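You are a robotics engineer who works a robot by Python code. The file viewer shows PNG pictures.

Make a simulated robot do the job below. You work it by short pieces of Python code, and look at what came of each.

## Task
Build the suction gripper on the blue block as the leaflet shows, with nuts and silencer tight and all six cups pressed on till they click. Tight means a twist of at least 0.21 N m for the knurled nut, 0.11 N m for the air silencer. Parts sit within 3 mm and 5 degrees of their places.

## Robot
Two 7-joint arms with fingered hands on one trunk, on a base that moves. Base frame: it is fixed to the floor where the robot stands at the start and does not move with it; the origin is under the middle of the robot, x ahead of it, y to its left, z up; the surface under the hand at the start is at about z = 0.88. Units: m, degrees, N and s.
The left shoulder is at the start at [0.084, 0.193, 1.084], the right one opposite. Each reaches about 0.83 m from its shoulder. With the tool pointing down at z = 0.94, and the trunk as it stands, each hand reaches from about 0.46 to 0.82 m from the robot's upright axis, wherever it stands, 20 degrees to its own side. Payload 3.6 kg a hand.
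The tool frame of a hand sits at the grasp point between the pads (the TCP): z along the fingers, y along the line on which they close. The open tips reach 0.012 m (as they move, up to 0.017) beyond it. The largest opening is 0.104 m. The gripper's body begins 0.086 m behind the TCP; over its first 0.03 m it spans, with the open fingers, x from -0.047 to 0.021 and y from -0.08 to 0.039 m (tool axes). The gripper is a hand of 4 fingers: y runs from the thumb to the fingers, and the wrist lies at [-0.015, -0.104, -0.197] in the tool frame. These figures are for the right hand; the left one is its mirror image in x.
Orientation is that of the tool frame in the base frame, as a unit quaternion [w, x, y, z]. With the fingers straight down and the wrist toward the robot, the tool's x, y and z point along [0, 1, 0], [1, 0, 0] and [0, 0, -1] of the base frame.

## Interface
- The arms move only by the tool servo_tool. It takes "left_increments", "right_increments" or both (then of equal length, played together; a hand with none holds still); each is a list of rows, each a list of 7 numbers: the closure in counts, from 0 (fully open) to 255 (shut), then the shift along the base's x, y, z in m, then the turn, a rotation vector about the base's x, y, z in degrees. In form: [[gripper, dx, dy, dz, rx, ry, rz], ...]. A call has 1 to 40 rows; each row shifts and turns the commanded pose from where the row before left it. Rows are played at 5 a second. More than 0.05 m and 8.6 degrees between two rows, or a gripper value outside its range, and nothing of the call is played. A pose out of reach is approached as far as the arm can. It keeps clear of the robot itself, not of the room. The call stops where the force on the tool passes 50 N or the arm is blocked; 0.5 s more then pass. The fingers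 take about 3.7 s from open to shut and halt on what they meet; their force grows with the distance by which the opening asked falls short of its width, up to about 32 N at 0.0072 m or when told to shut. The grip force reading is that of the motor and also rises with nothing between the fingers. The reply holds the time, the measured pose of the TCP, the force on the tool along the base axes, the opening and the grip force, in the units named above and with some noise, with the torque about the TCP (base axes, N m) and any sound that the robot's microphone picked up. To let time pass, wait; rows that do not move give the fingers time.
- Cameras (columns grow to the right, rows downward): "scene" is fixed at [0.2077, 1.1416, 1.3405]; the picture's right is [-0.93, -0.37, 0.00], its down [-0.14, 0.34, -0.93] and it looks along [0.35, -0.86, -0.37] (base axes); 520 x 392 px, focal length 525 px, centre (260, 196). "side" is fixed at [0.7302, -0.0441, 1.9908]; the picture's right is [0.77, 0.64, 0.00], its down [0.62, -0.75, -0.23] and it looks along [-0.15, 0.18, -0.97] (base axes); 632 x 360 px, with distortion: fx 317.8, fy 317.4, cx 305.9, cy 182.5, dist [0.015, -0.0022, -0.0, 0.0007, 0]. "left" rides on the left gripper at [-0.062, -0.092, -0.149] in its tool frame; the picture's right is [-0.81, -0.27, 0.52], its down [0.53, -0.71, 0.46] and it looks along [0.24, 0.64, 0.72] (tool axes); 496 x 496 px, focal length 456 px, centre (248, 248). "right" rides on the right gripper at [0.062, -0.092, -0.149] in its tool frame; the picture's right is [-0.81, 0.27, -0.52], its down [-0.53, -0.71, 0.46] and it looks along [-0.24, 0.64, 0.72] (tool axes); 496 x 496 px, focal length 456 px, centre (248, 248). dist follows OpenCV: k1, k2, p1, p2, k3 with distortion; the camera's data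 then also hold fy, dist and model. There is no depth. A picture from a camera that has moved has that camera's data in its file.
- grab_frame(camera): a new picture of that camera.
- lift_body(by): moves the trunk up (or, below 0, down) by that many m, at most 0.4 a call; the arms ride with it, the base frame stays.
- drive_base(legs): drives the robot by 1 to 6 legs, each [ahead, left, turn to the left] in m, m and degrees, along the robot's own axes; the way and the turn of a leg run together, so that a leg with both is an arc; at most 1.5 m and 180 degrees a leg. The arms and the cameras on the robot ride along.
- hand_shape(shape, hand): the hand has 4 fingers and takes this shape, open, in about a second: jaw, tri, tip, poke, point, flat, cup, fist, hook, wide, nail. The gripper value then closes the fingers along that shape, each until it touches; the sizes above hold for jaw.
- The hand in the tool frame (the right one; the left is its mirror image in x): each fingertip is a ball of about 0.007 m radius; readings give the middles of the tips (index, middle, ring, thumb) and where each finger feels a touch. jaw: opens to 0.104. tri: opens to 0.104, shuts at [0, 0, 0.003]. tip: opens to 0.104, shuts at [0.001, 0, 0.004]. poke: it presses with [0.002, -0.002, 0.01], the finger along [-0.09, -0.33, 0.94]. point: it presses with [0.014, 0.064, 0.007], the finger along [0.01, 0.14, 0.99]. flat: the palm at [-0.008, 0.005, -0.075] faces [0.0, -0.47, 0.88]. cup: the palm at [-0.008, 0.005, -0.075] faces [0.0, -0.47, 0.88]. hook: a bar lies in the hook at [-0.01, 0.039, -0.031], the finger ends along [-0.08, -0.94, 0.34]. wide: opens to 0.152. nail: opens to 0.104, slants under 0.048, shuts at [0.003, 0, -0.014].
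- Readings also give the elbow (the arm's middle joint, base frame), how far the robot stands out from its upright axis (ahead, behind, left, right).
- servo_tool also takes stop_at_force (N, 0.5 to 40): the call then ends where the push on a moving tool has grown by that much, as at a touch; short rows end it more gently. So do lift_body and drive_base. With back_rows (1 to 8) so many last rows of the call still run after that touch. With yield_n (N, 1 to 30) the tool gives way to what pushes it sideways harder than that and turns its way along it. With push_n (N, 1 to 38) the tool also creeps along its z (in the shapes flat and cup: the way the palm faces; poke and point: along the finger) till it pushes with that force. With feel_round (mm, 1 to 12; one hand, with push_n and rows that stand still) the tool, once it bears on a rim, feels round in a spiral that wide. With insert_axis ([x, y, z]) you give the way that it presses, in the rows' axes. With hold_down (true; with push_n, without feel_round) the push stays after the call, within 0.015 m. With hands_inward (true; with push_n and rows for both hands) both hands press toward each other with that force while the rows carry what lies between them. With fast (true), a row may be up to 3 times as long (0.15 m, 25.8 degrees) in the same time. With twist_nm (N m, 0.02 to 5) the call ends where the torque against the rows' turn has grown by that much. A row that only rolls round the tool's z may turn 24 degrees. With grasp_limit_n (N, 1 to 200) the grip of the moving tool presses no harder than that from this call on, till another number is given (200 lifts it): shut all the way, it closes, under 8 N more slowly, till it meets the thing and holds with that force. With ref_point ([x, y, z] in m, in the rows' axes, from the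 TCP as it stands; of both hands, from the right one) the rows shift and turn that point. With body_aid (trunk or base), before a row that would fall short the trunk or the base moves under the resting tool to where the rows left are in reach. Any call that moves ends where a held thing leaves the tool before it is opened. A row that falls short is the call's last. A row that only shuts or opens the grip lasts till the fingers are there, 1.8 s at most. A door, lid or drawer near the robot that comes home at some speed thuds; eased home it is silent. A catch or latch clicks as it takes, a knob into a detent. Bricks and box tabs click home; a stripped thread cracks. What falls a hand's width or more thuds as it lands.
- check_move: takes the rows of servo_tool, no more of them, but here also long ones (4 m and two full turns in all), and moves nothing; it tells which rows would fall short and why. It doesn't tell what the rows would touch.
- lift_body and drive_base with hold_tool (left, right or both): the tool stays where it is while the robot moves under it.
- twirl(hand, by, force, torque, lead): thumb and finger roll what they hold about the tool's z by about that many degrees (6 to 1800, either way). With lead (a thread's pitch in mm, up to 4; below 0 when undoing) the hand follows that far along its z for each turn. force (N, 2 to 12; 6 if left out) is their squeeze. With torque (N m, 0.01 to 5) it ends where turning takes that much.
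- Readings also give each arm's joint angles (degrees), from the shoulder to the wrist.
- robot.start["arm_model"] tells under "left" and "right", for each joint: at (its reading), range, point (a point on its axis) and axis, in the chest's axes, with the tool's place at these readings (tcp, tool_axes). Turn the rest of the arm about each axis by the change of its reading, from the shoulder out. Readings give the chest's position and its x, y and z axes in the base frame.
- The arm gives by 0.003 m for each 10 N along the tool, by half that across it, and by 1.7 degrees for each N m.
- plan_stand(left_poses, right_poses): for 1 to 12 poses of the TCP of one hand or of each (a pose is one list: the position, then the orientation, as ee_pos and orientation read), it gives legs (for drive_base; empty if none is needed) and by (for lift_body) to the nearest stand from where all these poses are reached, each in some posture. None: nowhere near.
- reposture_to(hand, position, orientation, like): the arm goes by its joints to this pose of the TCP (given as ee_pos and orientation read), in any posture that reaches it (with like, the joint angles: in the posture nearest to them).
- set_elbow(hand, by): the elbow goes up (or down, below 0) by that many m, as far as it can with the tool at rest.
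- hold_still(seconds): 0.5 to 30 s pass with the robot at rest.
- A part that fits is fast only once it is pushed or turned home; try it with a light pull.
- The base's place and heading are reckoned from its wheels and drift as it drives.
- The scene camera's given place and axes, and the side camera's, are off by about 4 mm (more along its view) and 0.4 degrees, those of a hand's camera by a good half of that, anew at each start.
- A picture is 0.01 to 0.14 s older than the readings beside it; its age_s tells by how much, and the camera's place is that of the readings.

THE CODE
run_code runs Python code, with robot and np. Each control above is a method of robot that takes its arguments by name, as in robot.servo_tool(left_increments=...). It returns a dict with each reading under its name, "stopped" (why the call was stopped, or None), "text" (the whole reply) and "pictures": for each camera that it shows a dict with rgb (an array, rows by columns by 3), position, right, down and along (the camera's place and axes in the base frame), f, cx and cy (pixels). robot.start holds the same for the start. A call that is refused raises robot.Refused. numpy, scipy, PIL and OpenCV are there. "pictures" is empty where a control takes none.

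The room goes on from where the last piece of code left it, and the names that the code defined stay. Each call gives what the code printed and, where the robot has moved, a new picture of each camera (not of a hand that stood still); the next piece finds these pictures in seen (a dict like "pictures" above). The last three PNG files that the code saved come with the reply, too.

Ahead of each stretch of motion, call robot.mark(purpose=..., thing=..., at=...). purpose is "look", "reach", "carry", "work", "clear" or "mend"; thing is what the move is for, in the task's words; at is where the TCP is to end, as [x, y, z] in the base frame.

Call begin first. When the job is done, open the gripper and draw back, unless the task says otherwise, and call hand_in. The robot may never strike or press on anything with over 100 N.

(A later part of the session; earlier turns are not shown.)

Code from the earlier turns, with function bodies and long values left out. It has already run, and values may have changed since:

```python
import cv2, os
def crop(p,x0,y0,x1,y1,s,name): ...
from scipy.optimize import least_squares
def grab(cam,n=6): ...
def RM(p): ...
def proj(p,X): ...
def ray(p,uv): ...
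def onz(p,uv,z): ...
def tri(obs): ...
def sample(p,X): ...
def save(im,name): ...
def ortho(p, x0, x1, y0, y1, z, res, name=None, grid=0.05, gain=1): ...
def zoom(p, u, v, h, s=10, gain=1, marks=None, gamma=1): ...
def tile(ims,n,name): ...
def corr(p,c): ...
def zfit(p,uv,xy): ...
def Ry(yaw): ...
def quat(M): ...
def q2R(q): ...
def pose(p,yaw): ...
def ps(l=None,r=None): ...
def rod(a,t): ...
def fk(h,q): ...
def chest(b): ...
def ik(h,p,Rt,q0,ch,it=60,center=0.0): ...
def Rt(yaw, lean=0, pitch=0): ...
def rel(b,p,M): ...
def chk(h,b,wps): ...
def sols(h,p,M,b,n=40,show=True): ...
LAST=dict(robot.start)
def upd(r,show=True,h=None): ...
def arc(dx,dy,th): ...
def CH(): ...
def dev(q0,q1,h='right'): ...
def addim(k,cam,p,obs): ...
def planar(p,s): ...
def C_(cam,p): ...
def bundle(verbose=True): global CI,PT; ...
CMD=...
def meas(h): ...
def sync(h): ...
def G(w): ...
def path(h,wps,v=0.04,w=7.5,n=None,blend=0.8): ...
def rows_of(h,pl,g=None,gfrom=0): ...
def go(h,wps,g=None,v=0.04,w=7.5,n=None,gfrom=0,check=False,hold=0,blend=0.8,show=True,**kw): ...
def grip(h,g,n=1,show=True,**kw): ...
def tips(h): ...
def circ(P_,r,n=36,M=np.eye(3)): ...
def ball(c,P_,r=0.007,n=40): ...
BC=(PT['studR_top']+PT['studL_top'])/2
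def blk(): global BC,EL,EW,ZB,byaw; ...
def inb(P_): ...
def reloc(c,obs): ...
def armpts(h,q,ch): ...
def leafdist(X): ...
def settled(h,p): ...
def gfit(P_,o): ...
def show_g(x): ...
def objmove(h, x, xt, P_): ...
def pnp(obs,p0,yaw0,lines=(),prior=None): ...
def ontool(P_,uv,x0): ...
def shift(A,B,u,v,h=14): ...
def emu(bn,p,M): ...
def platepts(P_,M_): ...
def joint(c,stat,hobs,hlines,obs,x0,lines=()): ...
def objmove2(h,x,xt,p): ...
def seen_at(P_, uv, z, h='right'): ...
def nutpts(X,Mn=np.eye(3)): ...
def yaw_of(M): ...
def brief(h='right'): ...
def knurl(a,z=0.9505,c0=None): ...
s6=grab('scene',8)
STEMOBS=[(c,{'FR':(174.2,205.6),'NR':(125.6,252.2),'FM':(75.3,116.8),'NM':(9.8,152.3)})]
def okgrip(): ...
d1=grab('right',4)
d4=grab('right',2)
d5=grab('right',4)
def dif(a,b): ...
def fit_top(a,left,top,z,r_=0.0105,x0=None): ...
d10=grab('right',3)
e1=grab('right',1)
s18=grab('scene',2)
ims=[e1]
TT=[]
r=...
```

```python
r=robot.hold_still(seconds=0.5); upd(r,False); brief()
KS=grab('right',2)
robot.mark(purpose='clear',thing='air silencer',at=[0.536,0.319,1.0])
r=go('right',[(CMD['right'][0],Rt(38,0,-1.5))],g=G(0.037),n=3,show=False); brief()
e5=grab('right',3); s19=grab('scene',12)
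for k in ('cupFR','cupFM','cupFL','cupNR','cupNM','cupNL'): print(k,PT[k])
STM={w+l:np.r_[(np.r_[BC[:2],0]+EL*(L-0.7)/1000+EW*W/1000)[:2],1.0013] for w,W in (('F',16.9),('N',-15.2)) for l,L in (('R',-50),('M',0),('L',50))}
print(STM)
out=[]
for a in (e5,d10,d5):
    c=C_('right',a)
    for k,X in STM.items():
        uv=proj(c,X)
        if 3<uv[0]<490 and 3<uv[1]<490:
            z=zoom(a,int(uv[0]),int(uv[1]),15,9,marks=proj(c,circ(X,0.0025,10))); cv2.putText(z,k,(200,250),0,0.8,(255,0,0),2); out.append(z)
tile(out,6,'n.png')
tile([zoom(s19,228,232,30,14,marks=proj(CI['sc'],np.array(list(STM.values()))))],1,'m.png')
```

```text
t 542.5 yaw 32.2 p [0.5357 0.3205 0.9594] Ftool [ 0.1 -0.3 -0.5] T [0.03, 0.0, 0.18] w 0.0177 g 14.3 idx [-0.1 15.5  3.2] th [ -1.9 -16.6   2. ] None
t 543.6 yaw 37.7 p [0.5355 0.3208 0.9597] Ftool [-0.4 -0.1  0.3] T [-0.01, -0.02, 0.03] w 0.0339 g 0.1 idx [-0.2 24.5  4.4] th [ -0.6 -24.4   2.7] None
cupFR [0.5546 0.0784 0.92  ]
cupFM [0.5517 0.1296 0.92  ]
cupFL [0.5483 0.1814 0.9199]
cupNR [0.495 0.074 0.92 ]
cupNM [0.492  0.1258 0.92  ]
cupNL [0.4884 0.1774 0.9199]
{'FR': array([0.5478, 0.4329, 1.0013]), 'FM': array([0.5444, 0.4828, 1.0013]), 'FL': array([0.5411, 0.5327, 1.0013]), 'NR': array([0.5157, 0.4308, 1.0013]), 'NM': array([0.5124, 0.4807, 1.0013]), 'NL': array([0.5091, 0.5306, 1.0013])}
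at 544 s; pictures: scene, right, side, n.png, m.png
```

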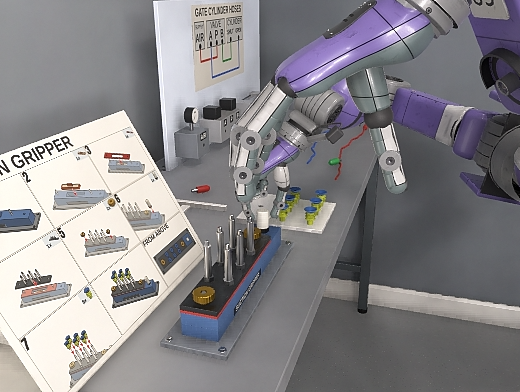

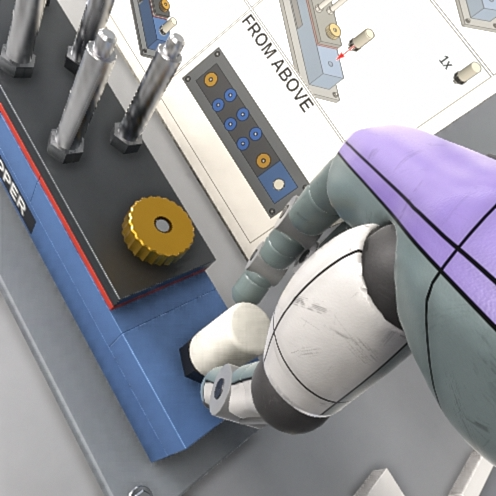

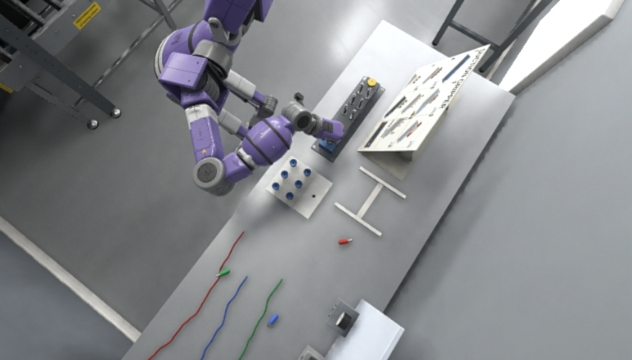

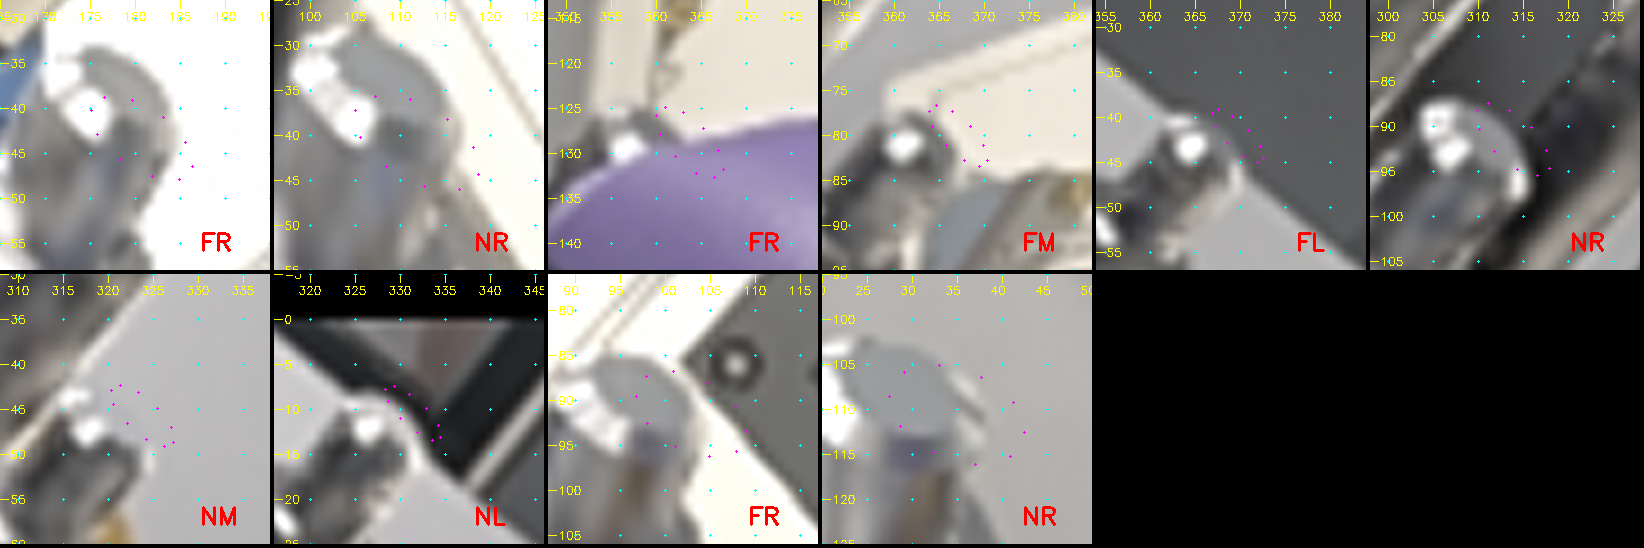

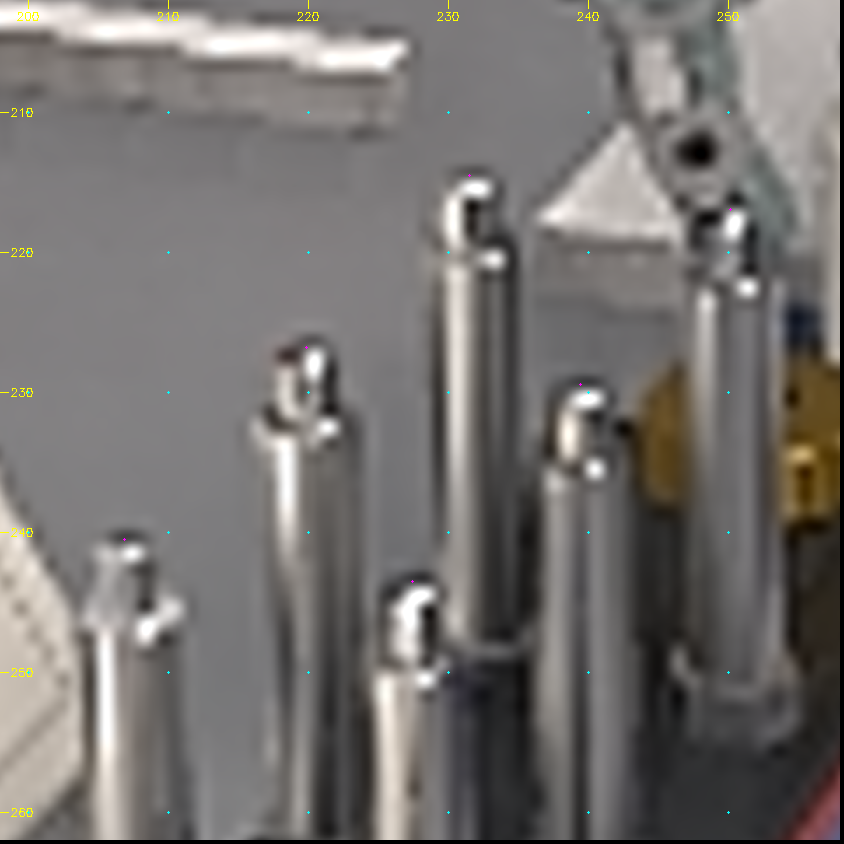

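```python
scu={'FR':(231.7,215.0),'NR':(250.0,217.2),'FM':(219.8,227.0),'NM':(239.4,229.8),'FL':(206.8,240.8),'NL':(227.5,243.8)}
c,ob=STEMOBS[0]
for k,uv in ob.items():
    X,e=tri([(c,np.array(uv)),(CI['sc'],np.array(scu[k]))]); print(k,np.round((X-STM[k])*1000,1),e,inb(X))
q0=np.array(LAST['right_joint angles']); ch=CH()
for k,X in list(STM.items())+[(k,PT[k]-[0,0,0.025]) for k in ('cupFR','cupFL','cupNR','cupNL')]:
    for dz in (0.014,0.07):
        q,e,m,_=ik('right',X+[0,0,dz],Rt(62,0,-1.5),q0,ch); ap=armpts('right',q,ch)
        print(k,dz,np.round(q),round(e,4),round(m),'leaf',round(min(leafdist(v) for v in ap.values()),3))
print(tips('left'))
tile([zoom(s6,298,208,26,16),zoom(d1,70,430,66,6.3)],2,'n.png')
```

```text
FR [-0.4  0.6 -0.3] [array([-0.5,  0.5]), array([-0.1, -0.1])] [-50.1  16.6  77.1]
NR [ 0.1  0.8 -0.1] [array([-0.2,  0.2]), array([-0., -0.])] [-49.9 -15.1  77.3]
FM [-0.1  0.7  0. ] [array([-0.,  0.]), array([-0., -0.])] [-0.  16.8 77.5]
NM [-0.1  0.9  0. ] [array([-0.4,  0.4]), array([-0.1, -0.1])] [  0.2 -15.3  77.5]
FR 0.014 [138.  41. -86.  99.  91. -65.  19.] 0.0001 32 leaf 0.191
FR 0.07 [143.  38. -83.  93.  96. -71.  16.] 0.0 27 leaf 0.219
FM 0.014 [137.  32. -86.  93.  89. -65.  22.] 0.0 33 leaf 0.191
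FM 0.07 [142.  30. -83.  87.  94. -70.  19.] 0.0 28 leaf 0.219
FL 0.014 [137.  24. -85.  86.  87. -65.  23.] 0.0 33 leaf 0.191
FL 0.07 [142.  21. -83.  80.  92. -70.  20.] 0.0 28 leaf 0.219
NR 0.014 [139.  43. -85. 106.  89. -66.  25.] 0.0 31 leaf 0.219
NR 0.07 [144.  40. -82. 101.  95. -71.  22.] 0.0001 26 leaf 0.247
NM 0.014 [138.  34. -85. 101.  87. -66.  28.] 0.0 32 leaf 0.219
NM 0.07 [143.  32. -82.  95.  93. -71.  25.] 0.0 27 leaf 0.247
NL 0.014 [138.  25. -85.  93.  85. -66.  30.] 0.0 32 leaf 0.219
NL 0.07 [142.  23. -82.  88.  91. -70.  27.] 0.0 28 leaf 0.247
cupFR 0.014 [130.  93. -92. 103. 113. -62. -37.] 0.0 40 leaf 0.364
cupFR 0.07 [135.  91. -87. 102. 113. -71. -33.] 0.0 35 leaf 0.379
cupFL 0.014 [129.  84. -91. 113. 102. -56. -16.] 0.0 31 leaf 0.279
cupFL 0.07 [134.  82. -87. 111. 105. -65. -14.] 0.0 33 leaf 0.297
cupNR 0.014 [132. 103. -92. 116. 111. -63. -33.] 0.0 28 leaf 0.393
cupNR 0.07 [137. 101. -86. 114. 113. -72. -29.] 0.0 30 leaf 0.41
cupNL 0.014 [130.  92. -92. 126.  99. -56. -10.] 0.0 18 leaf 0.314
cupNL 0.07 [136.  90. -86. 124. 104. -65.  -8.] 0.0 20 leaf 0.334
[[0.3683 0.7727 1.196 ]
 [0.3629 0.7887 1.1956]
 [0.359  0.8052 1.1989]
 [0.2565 0.7393 1.1978]]
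at 544 s; pictures: n.png
```

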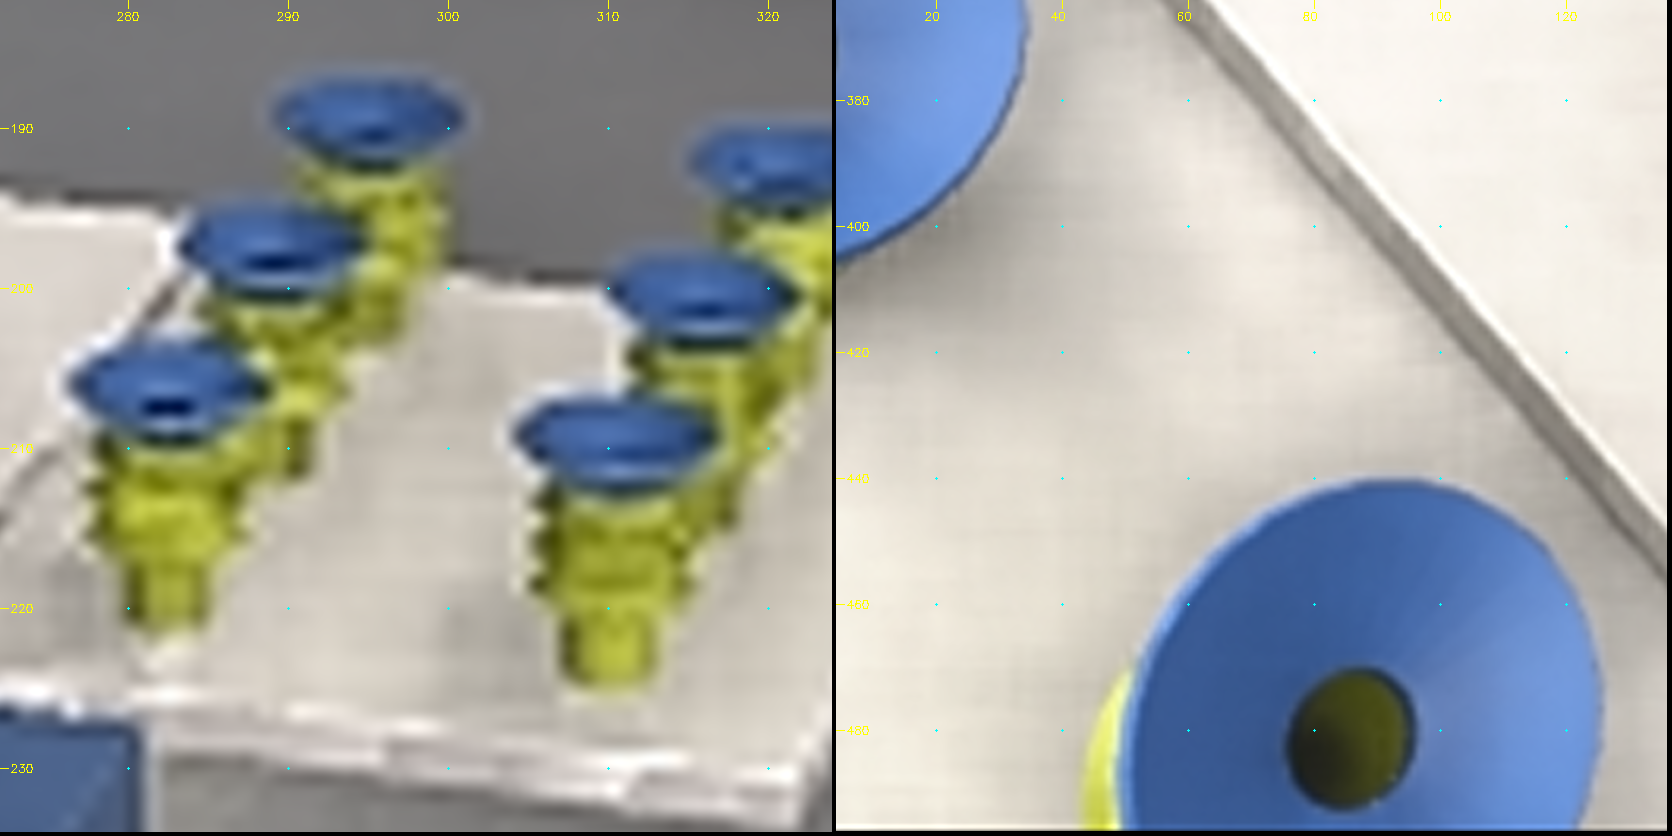

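```python
for k in STM: STM[k]=STM[k]+[-0.0001,0.0007,0]
MC=Rt(62,0,-1.5)
def lipfit(a,X0,z,r_=0.013):
    c=C_('right',a); p,M=settled('right',a); pz=(p[2]+meas('right')[0][2]+CMD['right'][0][2])/3
    zz=z+p[2]-pz; g=a['rgb'].astype(np.float32); bl=(g[...,2]-g[...,0])/(g.sum(-1)+30)
    C=np.r_[X0[:2],zz]
    for it in range(3):
        an=np.radians(np.arange(0,360,5.)); rr=np.arange(0.007,0.019,0.0001)
        X=C+rr[:,None,None]*np.stack([np.cos(an),np.sin(an),0*an],-1)[None]
        U=proj(c,X).astype(np.float32)-0.5; B=cv2.remap(bl,U[...,0],U[...,1],cv2.INTER_LINEAR)
        E=[]
        for j in range(len(an)):
            if B[0,j]<0.11: continue
            k=np.argmax(B[:,j]<0.08)
            if k>0: E.append(X[k,j])
        E=np.array(E); best=None; rs=np.random.RandomState(0)
        for t in range(400):
            i=rs.choice(len(E),3,replace=False); A=np.c_[2*E[i,:2]-2*C[:2],np.ones(3)]
            try: s=np.linalg.solve(A,((E[i,:2]-C[:2])**2).sum(1))
            except: continue
            R_=np.sqrt(max(s[2]+s[:2]@s[:2],0))
            if abs(R_-r_)>0.0012: continue
            d=np.linalg.norm(E[:,:2]-C[:2]-s[:2],axis=1)-R_; inl=abs(d)<0.0003; sc_=inl.sum()-2*(d>0.0005).sum()
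            if best is None or sc_>best[0]: best=(sc_,inl)
        Ei=E[best[1],:2]-C[:2]; s=np.linalg.lstsq(np.c_[2*Ei,np.ones(len(Ei))],(Ei**2).sum(1),rcond=None)[0]
        C=C+np.r_[s[:2],0]; R_=np.sqrt(s[2]+s[:2]@s[:2])
    return (C-p)[:2],R_,len(Ei),proj(c,circ(C,R_,36))
CU=PT['cupFL']; hov=np.r_[CU[0]-0.0005,CU[1],0.945]
CMD['right'][0]=CMD['right'][0]+[-0.0006,0.0014,0]
robot.mark(purpose='reach',thing='suction cup',at=[CU[0],CU[1],0.9075])
p0=CMD['right'][0]
r=go('right',[(np.r_[p0[:2],1.0],Rt(40,0,-1.5)),(hov+[0,0.015,0.04],Rt(60,0,-1.5)),(hov,MC)],g=G(0.038),v=0.02,hold=1,check=True,show=False); brief()
f1=grab('right',3); s20=grab('scene',8)
o,R_,n_,mk=lipfit(f1,CU,0.920); print(o,R_,n_,settled('right',f1)[0])
uc=proj(CI['sc'],CU)
tile([zoom(f1,212,355,60,5,marks=mk),zoom(s20,uc[0],uc[1],25,12)],2,'n.png')
```

```text
t 546.6 yaw 61.8 p [0.5467 0.1819 0.9448] Ftool [-0.4 -0.4  0.5] T [0.03, -0.03, -0.01] w 0.0378 g 0.0 idx [ 0.2 25.7  4.3] th [ -0.9 -27.2   2.5] None
[-0.002   0.0013] 0.013422747750295855 57 [0.5471 0.1814 0.9446]
at 547 s; pictures: scene, right, side, n.png
```

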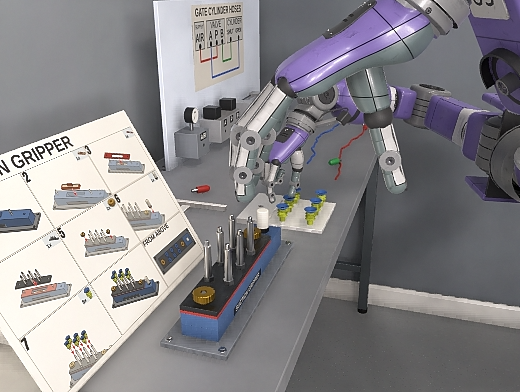

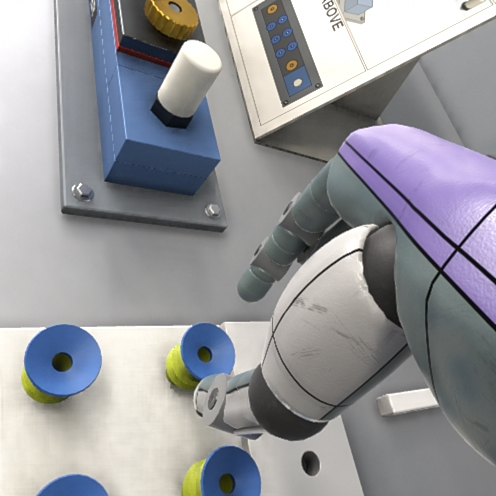

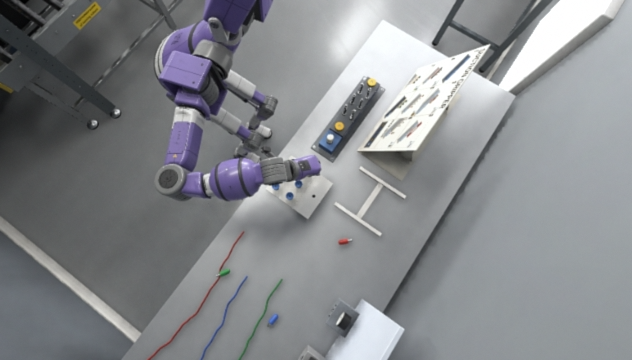

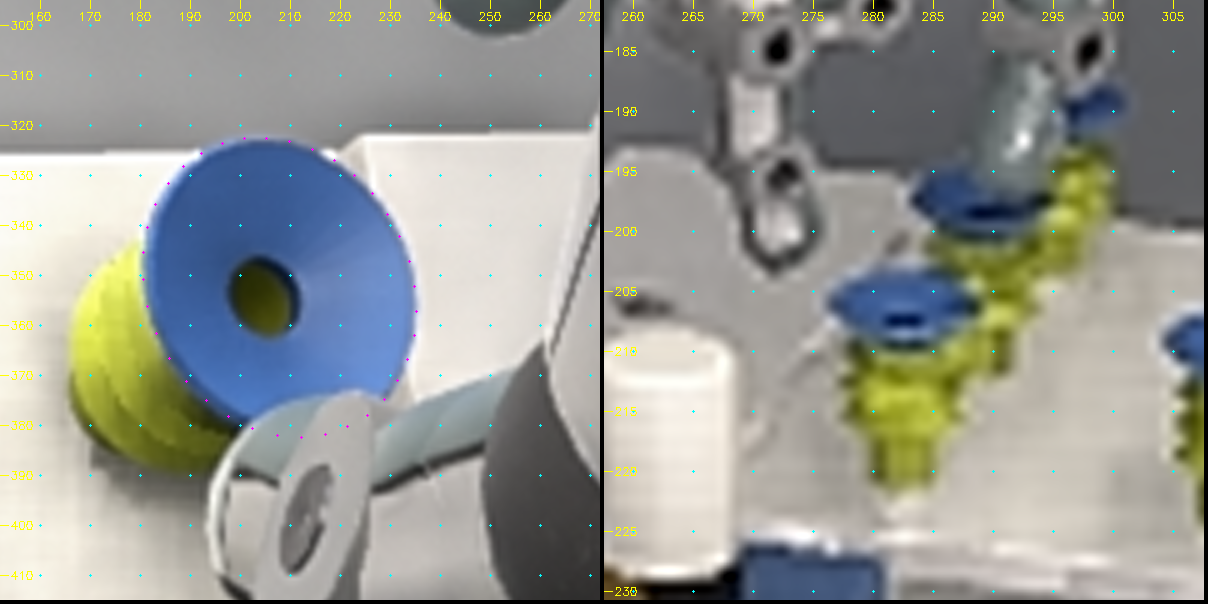

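```python
tg=np.r_[CMD['right'][0][:2]+o,0.9077]
r=go('right',[(tg+[0,0,0.027],None),(tg,None)],v=0.007,stop_at_force=3,show=False); brief()
f2=grab('right',2); s21=grab('scene',6)
r=grip('right',G(0.008),n=5,grasp_limit_n=9,show=False); brief(); print(LAST['right_touch'])
f3=grab('right',2); s22=grab('scene',6)
tile([zoom(f2,240,330,60,4),zoom(f3,240,330,60,4),zoom(s21,uc[0],uc[1],24,10),zoom(s22,uc[0],uc[1],24,10)],2,'n.png')
```

```text
t 548.7 yaw 61.8 p [0.5451 0.1842 0.9083] Ftool [-0.4  0.1 -0.3] T [-0.01, 0.01, -0.03] w 0.0378 g 0.2 idx [ 0.2 25.7  4.3] th [ -0.9 -27.2   2.5] None
t 550.7 yaw 61.8 p [0.545  0.1843 0.9084] Ftool [-0.5 -0.1 -0.6] T [0.01, 0.01, -0.01] w 0.0178 g 8.9 idx [ 0.6 14.4  3.5] th [  0.  -16.7   1.9] None
[[0.0011, 0.0105, 0.0041], None, None, [-0.0006, -0.0123, 0.0031]]
at 551 s; pictures: scene, right, side, n.png
```

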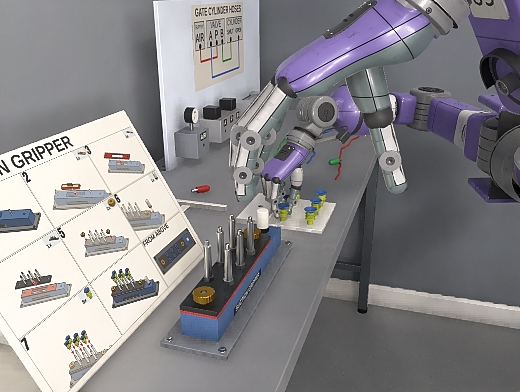

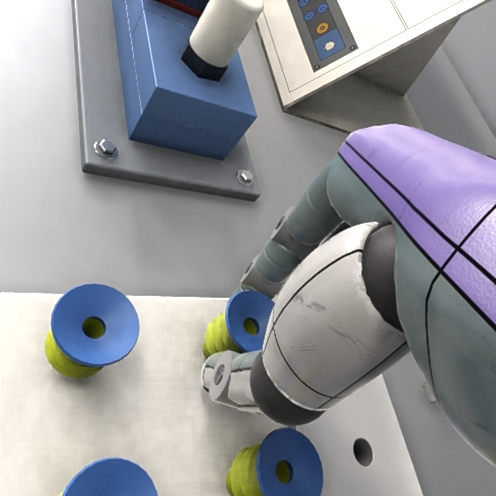

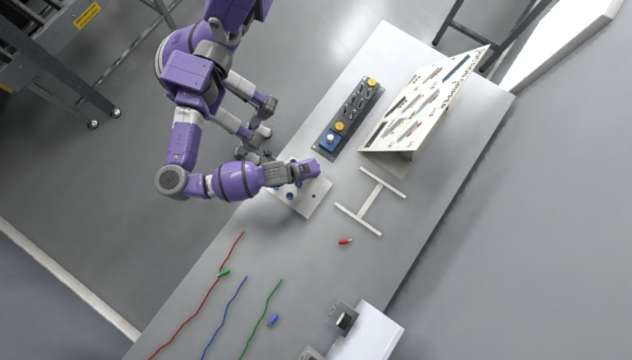

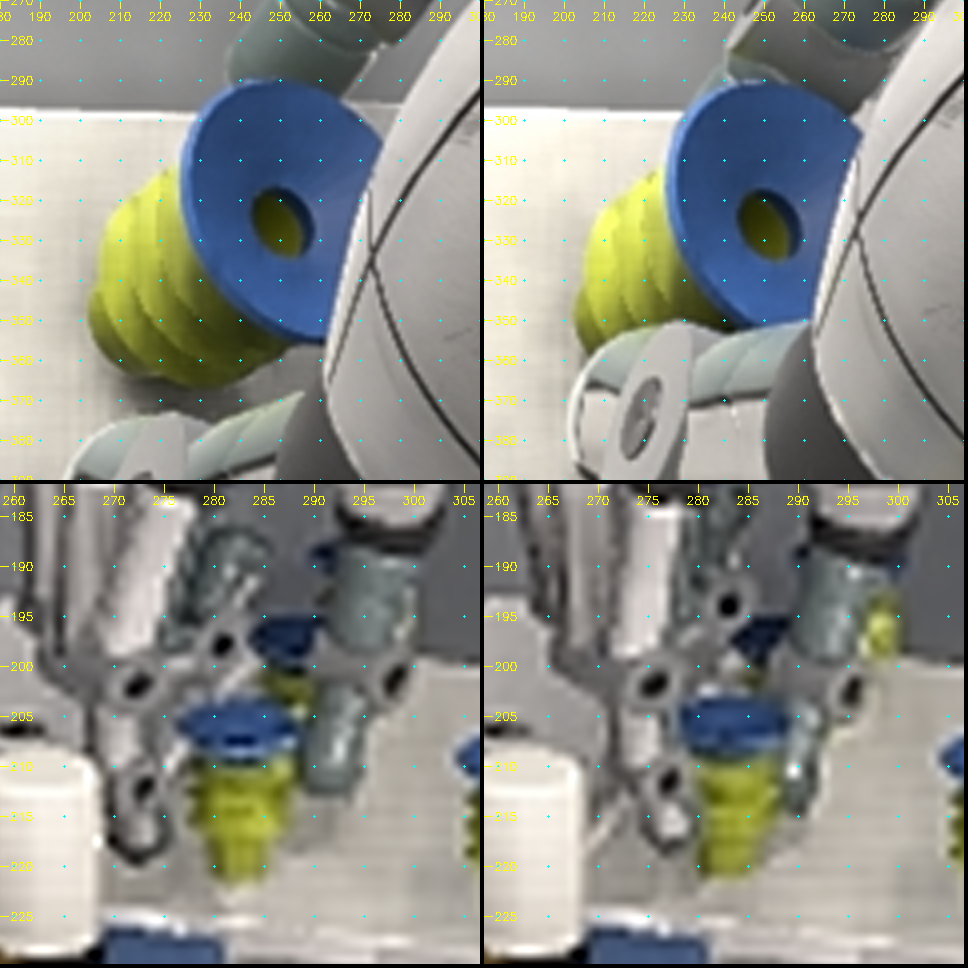

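```python
S=STM['FL']; BIAS=np.array([-0.0015,-0.0008,0])
robot.mark(purpose='carry',thing='suction cup',at=[S[0],S[1],1.014])
r=go('right',[(tg+[0,0,0.02],None)],v=0.005,stop_at_force=6,show=False); brief()
hov=np.r_[S[:2],1.042]+BIAS
if not r['stopped'] and LAST['right_width']>0.014:
    r=go('right',[(tg+[0,0,0.07],None),([0.545,0.30,1.055],None),(hov+[0,-0.01,0.013],None),(hov,None)],v=0.026,hold=1,check=True,show=False); brief()
f4=grab('right',3); s23=grab('scene',10)
c=C_('right',f4); us=proj(CI['sc'],S); print(proj(c,S),settled('right',f4)[0])
tile([zoom(f4,220,345,60,5,marks=proj(c,circ(S,0.0025,10))),zoom(s23,us[0],us[1]-15,25,12,marks=proj(CI['sc'],np.linspace(S,S+[0,0,0.06],13))),zoom(s23,uc[0],uc[1],25,12)],3,'n.png')
```

```text
t 552.5 yaw 61.8 p [0.5465 0.1822 0.929 ] Ftool [-0.   0.4 -0.3] T [-0.06, -0.03, 0.0] w 0.0167 g 9.1 idx [ 0.6 14.4  3.5] th [ -1.1 -16.8   2.9] None
t 556.8 yaw 61.8 p [0.5385 0.5336 1.0433] Ftool [ 0.2  0.4 -0.4] T [0.0, -0.03, 0.0] w 0.0173 g 9.1 idx [ 0.2 14.7  4.1] th [  1.4 -16.7   2.7] None
[198.5058 362.2175] [0.5402 0.5321 1.0415]
at 557 s; pictures: scene, right, side, n.png
```

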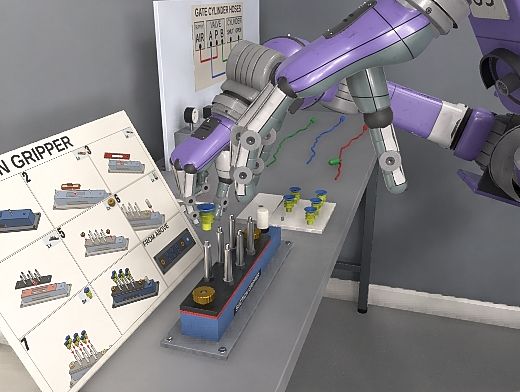

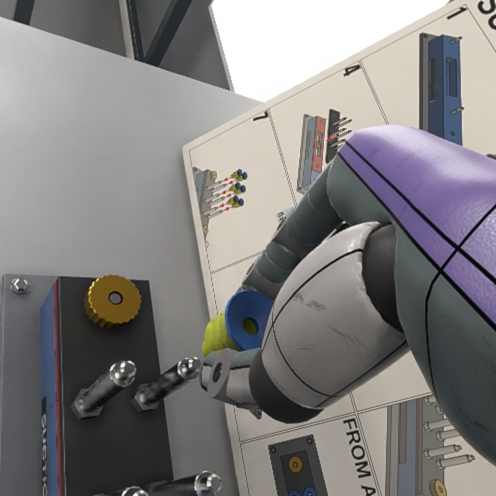

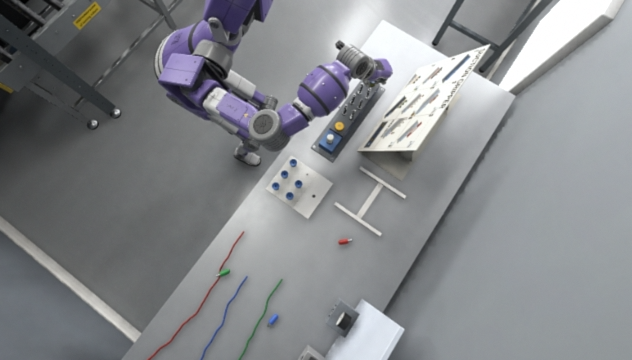

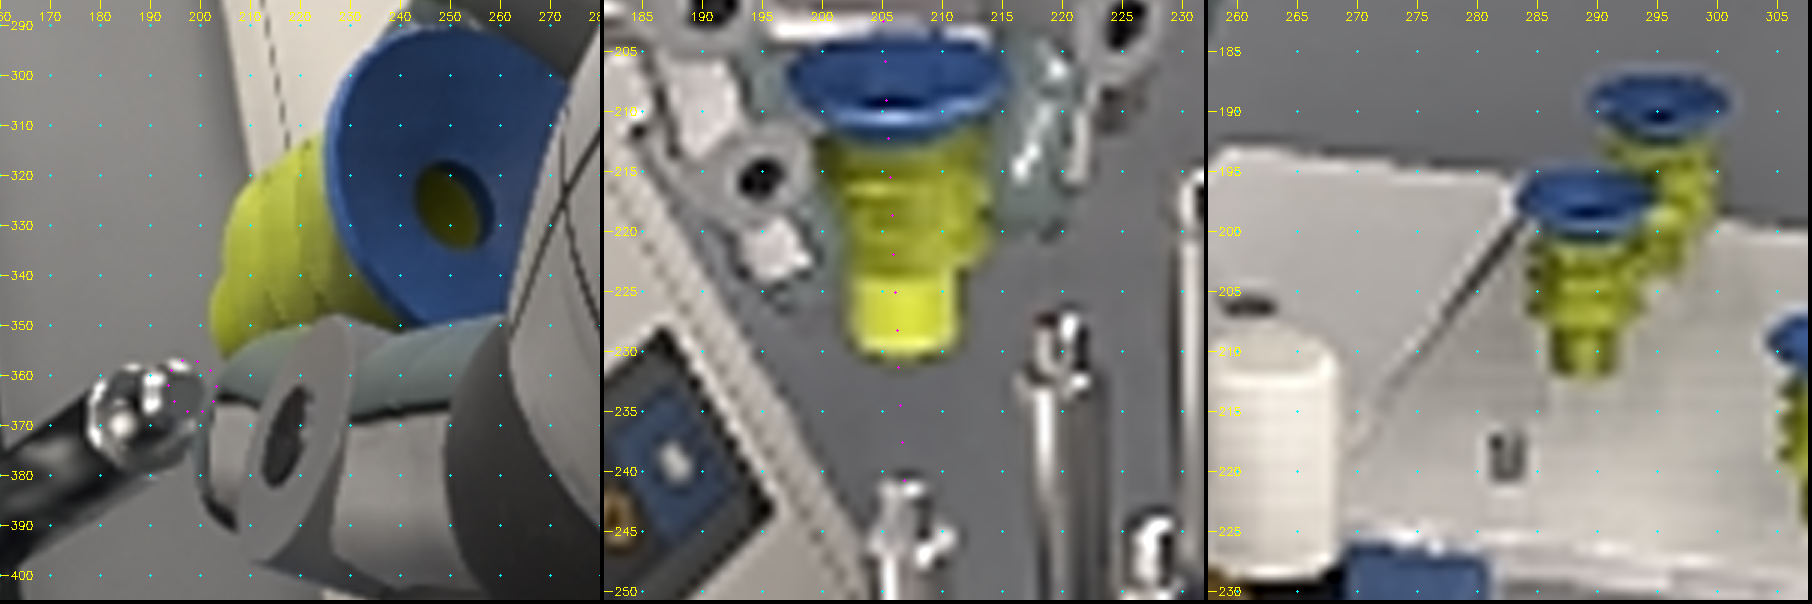

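```python
for k in STM: PT['sp'+k]=STM[k]
c0=C_('right',f4)
c=reloc(c0,{'spFL':(196.3,362.5),'studL_top':(115.3,298.0)})
def cupmodel(c,B,ax=np.array([0,0,1.]),n=36):
    return np.concatenate([proj(c,circ(B+ax*h,r_,n)) for h,r_ in ((0,0.0062),(0.013,0.0105),(0.033,0.0131))])
# neck bottom: left extreme in the hand picture + scene centre
def neckfit(c,uleft,vleft,su,sv):
    def res(x):
        U=proj(c,circ(x,0.0062,180)); i=U[:,0].argmin(); s=proj(CI['sc'],x)
        return [(U[i,0]-uleft)/0.4,(proj(c,x)[1]-2.8-vleft)/1.5,(s[0]-su)/0.2,(s[1]-sv)/0.4]
    s=least_squares(res,S+[0,0,0.02],x_scale=.001,diff_step=1e-4); return s.x,np.round(s.fun,1)
B,e=neckfit(c,201.8,346.5,206.8,229.0); print((B-S)*1000,e)
def topfit(c,uleft,vtop,su,sv):
    def res(x):
        U=proj(c,circ(x,0.0131,180)); s=proj(CI['sc'],x)
        return [(U[:,0].min()-uleft)/0.4,(U[:,1].min()-vtop)/0.4,(s[0]-su)/0.2,(s[1]-sv)/0.4]
    s=least_squares(res,S+[0,0,0.05],x_scale=.001,diff_step=1e-4); return s.x,np.round(s.fun,1)
T_,e=topfit(c,224.7,290.3,206.1,207.3); print((T_-S)*1000,e)
tile([zoom(f4,220,335,55,7,marks=cupmodel(c,B,(T_-B)/np.linalg.norm(T_-B))),zoom(f4,120,335,55,7,marks=proj(c,np.array([STM['NL'],PT['studL_top']])))],2,'n.png')
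```

```text
reloc [ 0.45 -0.12  0.9 ] [ 0.9  0.1 -0.8 -0.2  0.5 -0.1  0.9]
[-0.8599 -0.054  19.0484] [-0.1  0.1 -0.1 -0.1]
[-1.4029 -0.1735 52.4253] [ 0.3 -0.1  0.5  0.8]
at 557 s; pictures: n.png
```

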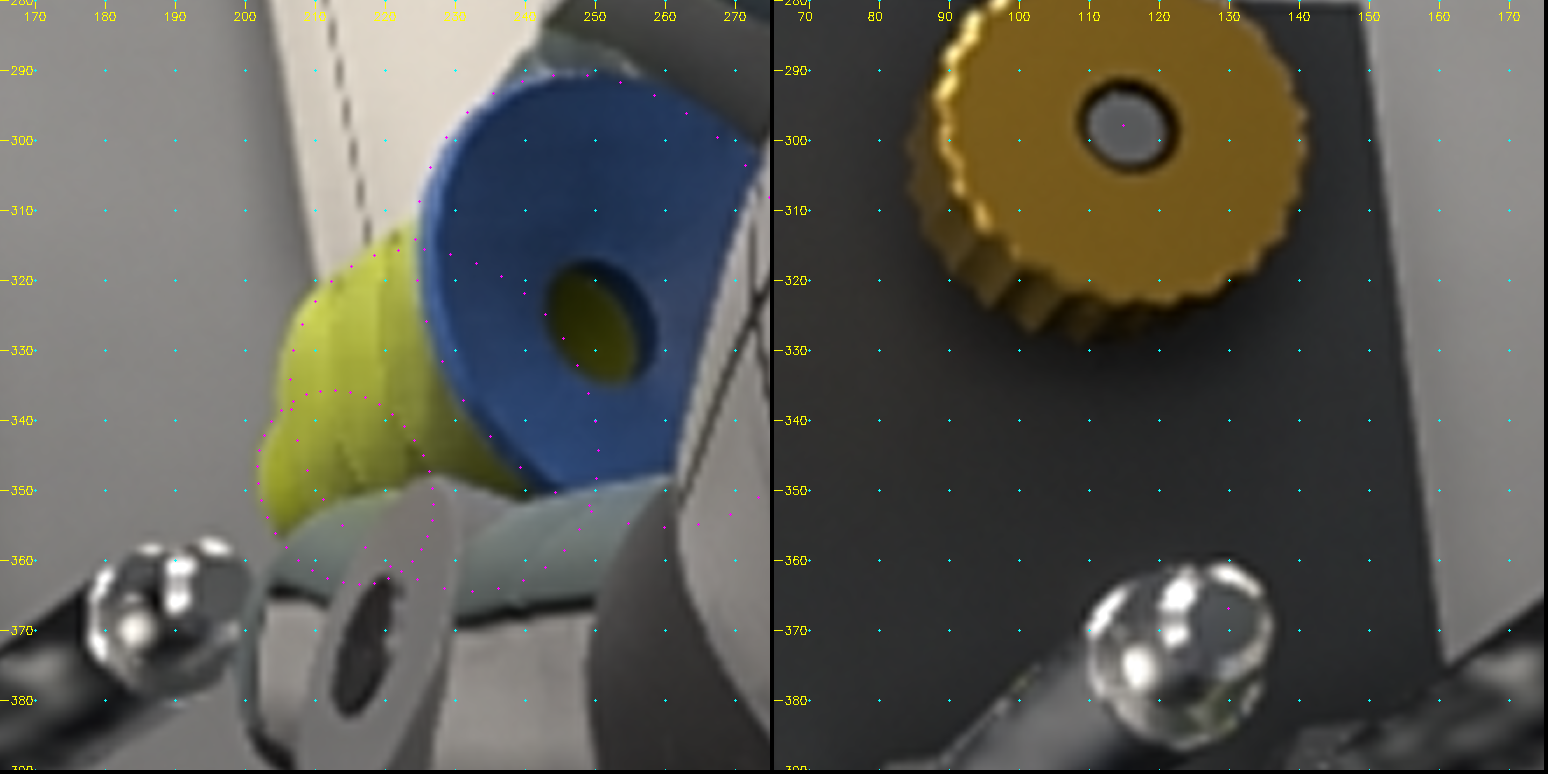

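```python
def sounds(r): 
    return [l for l in r['text'].split('\n') if not l.startswith(('left','right','t:','chest','stands','trunk','robot x'))]
p0=CMD['right'][0]+[0.0009,0.0001,0]
r=go('right',[(p0-[0,0,0.016],None)],v=0.006,show=False); brief()
r=go('right',[(p0-[0,0,0.029],None)],v=0.0012,stop_at_force=3,show=False); brief(); print(sounds(r),LAST['right_touch'])
f5=grab('right',2); s24=grab('scene',8)
tile([zoom(f5,220,345,60,5),zoom(s24,us[0],us[1]-8,25,12,marks=proj(CI['sc'],np.linspace(S-[0,0,0.01],S+[0,0,0.05],13)))],3,'n.png')
```

```text
t 558.1 yaw 61.8 p [0.5402 0.533  1.0264] Ftool [-0.4 -0.4 -1.3] T [0.0, 0.0, -0.02] w 0.0174 g 9.0 idx [ 0.2 14.7  4.1] th [ -0.4 -17.4   3.1] None
t 561.1 yaw 61.8 p [0.54   0.5324 1.0153] Ftool [ 0.2  0.2 -1.4] T [-0.04, 0.0, 0.02] w 0.0173 g 8.6 idx [ 0.2 14.7  4.1] th [ -0.4 -17.4   3.1] stopped in row 12 (right hand): the force on the tool changed by as much as was asked; the commanded pose now lies on the row's line, as far along as the tool got
["stopped in row 12 (right hand): the force on the tool changed by as much as was asked; the commanded pose now lies on the row's line, as far along as the tool got"] [[-0.0006, 0.0104, 0.0039], None, None, [0.0002, -0.0122, 0.0025]]
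at 561 s; pictures: scene, right, side, n.png
```

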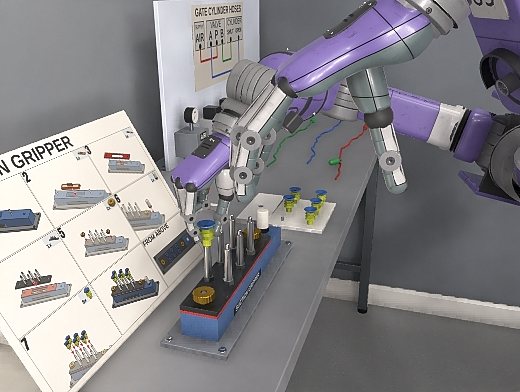

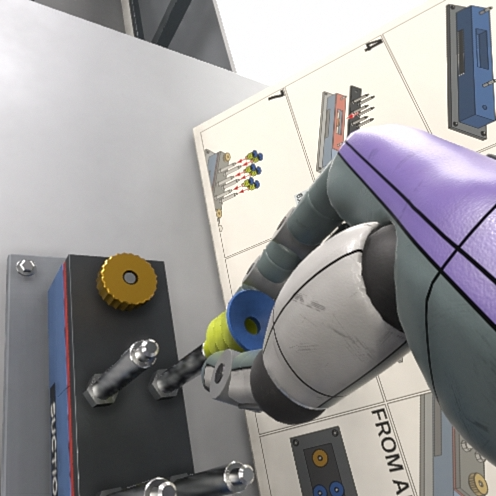

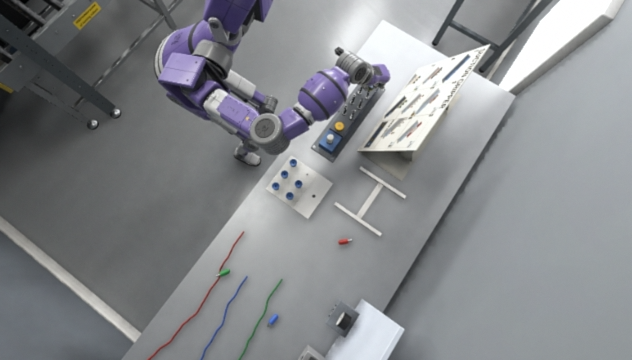

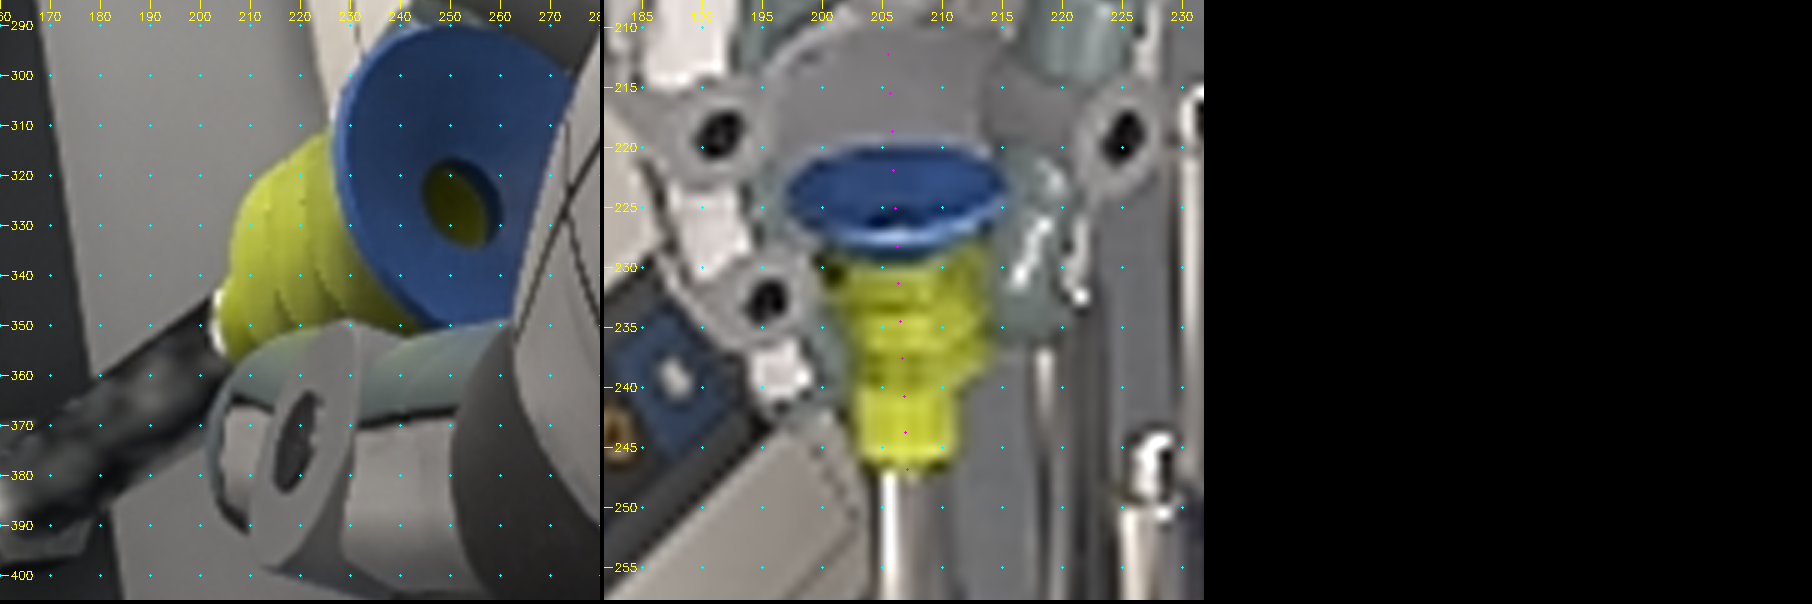

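```python
robot.mark(purpose='work',thing='suction cup',at=[S[0],S[1],1.013])
r=grip('right',G(0.008),n=6,grasp_limit_n=13,push_n=11,show=False); brief(); print(sounds(r),LAST['right_touch'],LAST['right_mean force'])
f6=grab('right',2); s25=grab('scene',8)
tile([zoom(f6,220,345,60,5),zoom(s25,us[0],us[1]-8,25,12,marks=proj(CI['sc'],np.linspace(S-[0,0,0.01],S+[0,0,0.05],13)))],3,'n.png')
```

```text
t 562.4 yaw 61.7 p [0.54   0.5316 1.0134] Ftool [ 0.9 -0.3 -9.8] T [-0.04, -0.02, -0.03] w 0.0169 g 13.1 idx [ 0.2 14.7  4.1] th [ -0.6 -16.3   2.3] None
['heard: snap'] [[0.0, 0.0098, 0.0038], None, None, [0.0008, -0.0113, 0.0018]] [-0.48, -0.66, 7.77]
at 562 s; pictures: scene, side, n.png
```

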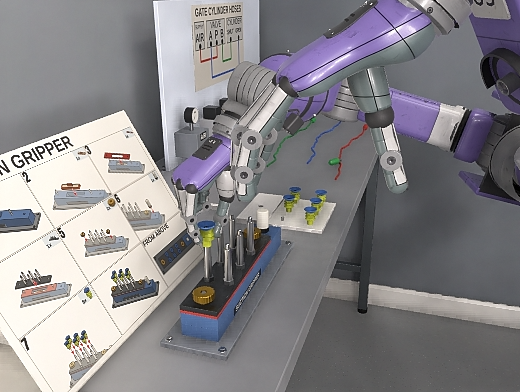

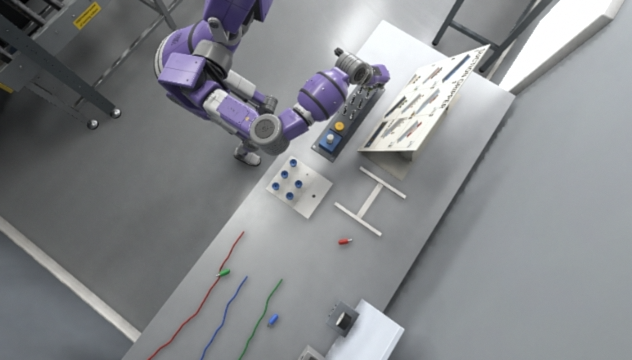

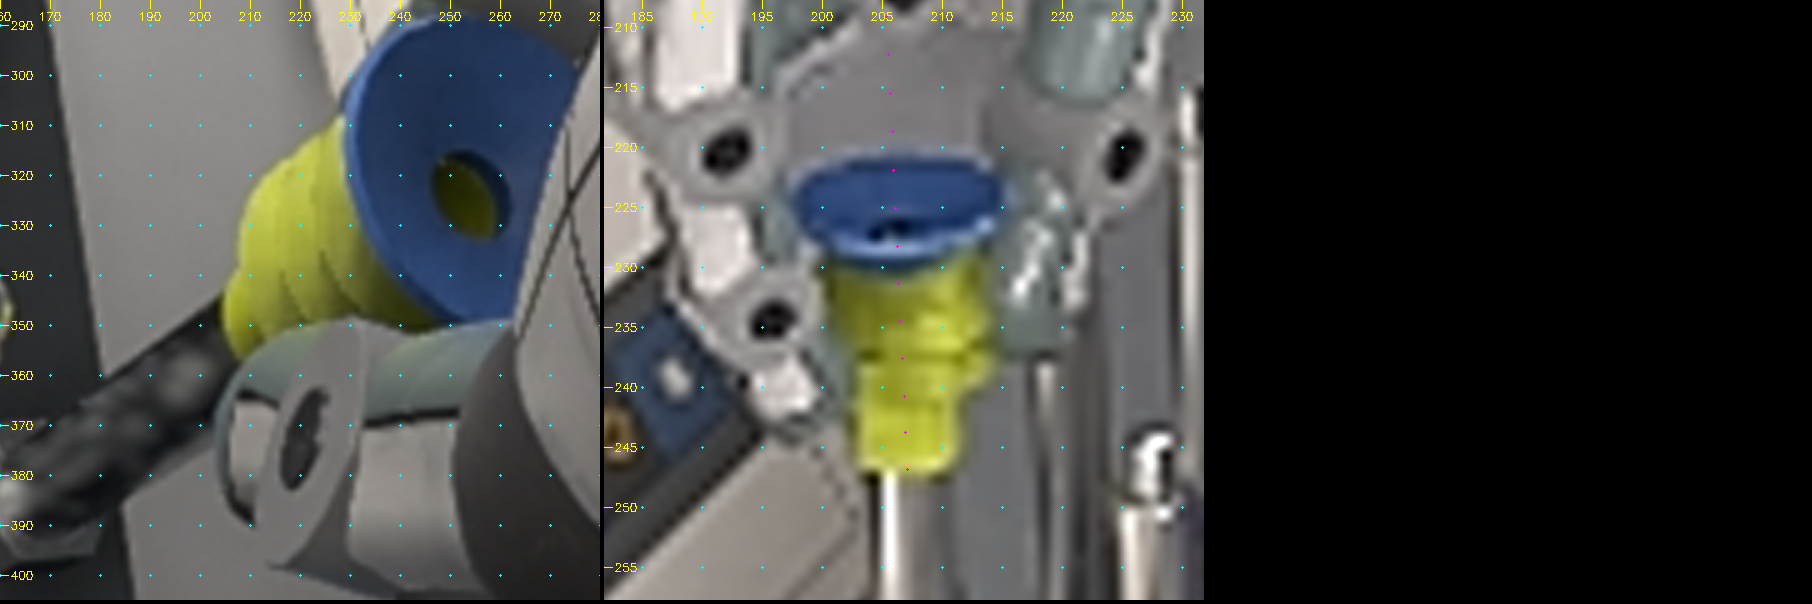

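```python
for k in range(7):
    fz=LAST['right_mean force'][2]
    dz=0.0008 if k==0 else float(np.clip((fz+2.2)/3500,0.0004,0.0015))
    r=go('right',[(CMD['right'][0]+[0,0,dz],None)],n=1,hold=2,show=False); brief(); print(dz,sounds(r),LAST['right_mean force'])
    if LAST['right_mean force'][2]<-1.5: break
s26=grab('scene',8)
tile([zoom(s,us[0],us[1]-8,20,12) for s in (s25,s26)],3,'n.png')
```

```text
t 563.1 yaw 61.8 p [0.5401 0.5319 1.0135] Ftool [ 0.5 -2.7 -8.7] T [-0.01, -0.02, 0.0] w 0.0169 g 12.6 idx [ 0.2 14.7  4.1] th [  0.  -16.6   2.2] None
0.0008 [] [-1.39, -1.53, 8.44]
t 563.8 yaw 61.9 p [0.5402 0.5318 1.0137] Ftool [-0.  -0.7 -7. ] T [-0.04, 0.01, 0.0] w 0.0169 g 12.8 idx [ 0.2 14.7  4.1] th [  0.  -16.6   2.2] None
0.0015 [] [-1.18, -0.22, 7.21]
t 564.5 yaw 61.9 p [0.5402 0.5317 1.0139] Ftool [ 1.3 -1.4 -5.4] T [-0.01, 0.03, -0.01] w 0.0169 g 12.9 idx [ 0.2 14.7  4.1] th [  0.  -16.6   2.2] None
0.0015 [] [-1.99, -0.19, 5.39]
t 565.2 yaw 61.9 p [0.5398 0.5345 1.0146] Ftool [ 2.4  0.4 -2.6] T [0.01, -0.03, 0.03] w 0.0168 g 12.7 idx [ 0.2 14.7  4.1] th [  0.  -16.6   2.2] None
0.0015 [] [-1.69, 0.46, 2.25]
t 565.9 yaw 61.8 p [0.5396 0.5346 1.0149] Ftool [-0.1 -0.1 -2.6] T [0.0, -0.02, 0.0] w 0.0168 g 12.7 idx [ 0.2 14.7  4.1] th [  0.  -16.6   2.2] None
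0.0012714285714285716 [] [-0.66, 0.62, 0.61]
t 566.6 yaw 61.8 p [0.5399 0.5345 1.0149] Ftool [ 2.9 -0.4  0.3] T [0.01, 0.03, 0.04] w 0.0168 g 13.3 idx [ 0.2 14.7  4.1] th [  0.  -16.6   2.2] None
0.0008028571428571429 [] [-2.18, 1.13, -0.12]
t 567.3 yaw 61.8 p [0.5394 0.5329 1.0138] Ftool [ 0.7 -0.1  1.5] T [0.02, 0.02, 0.02] w 0.0167 g 13.5 idx [ 0.2 14.7  4.1] th [  0.  -16.6   2.2] None
0.0005942857142857143 [] [-1.11, 0.8, -1.43]
at 567 s; pictures: scene, side, n.png
```

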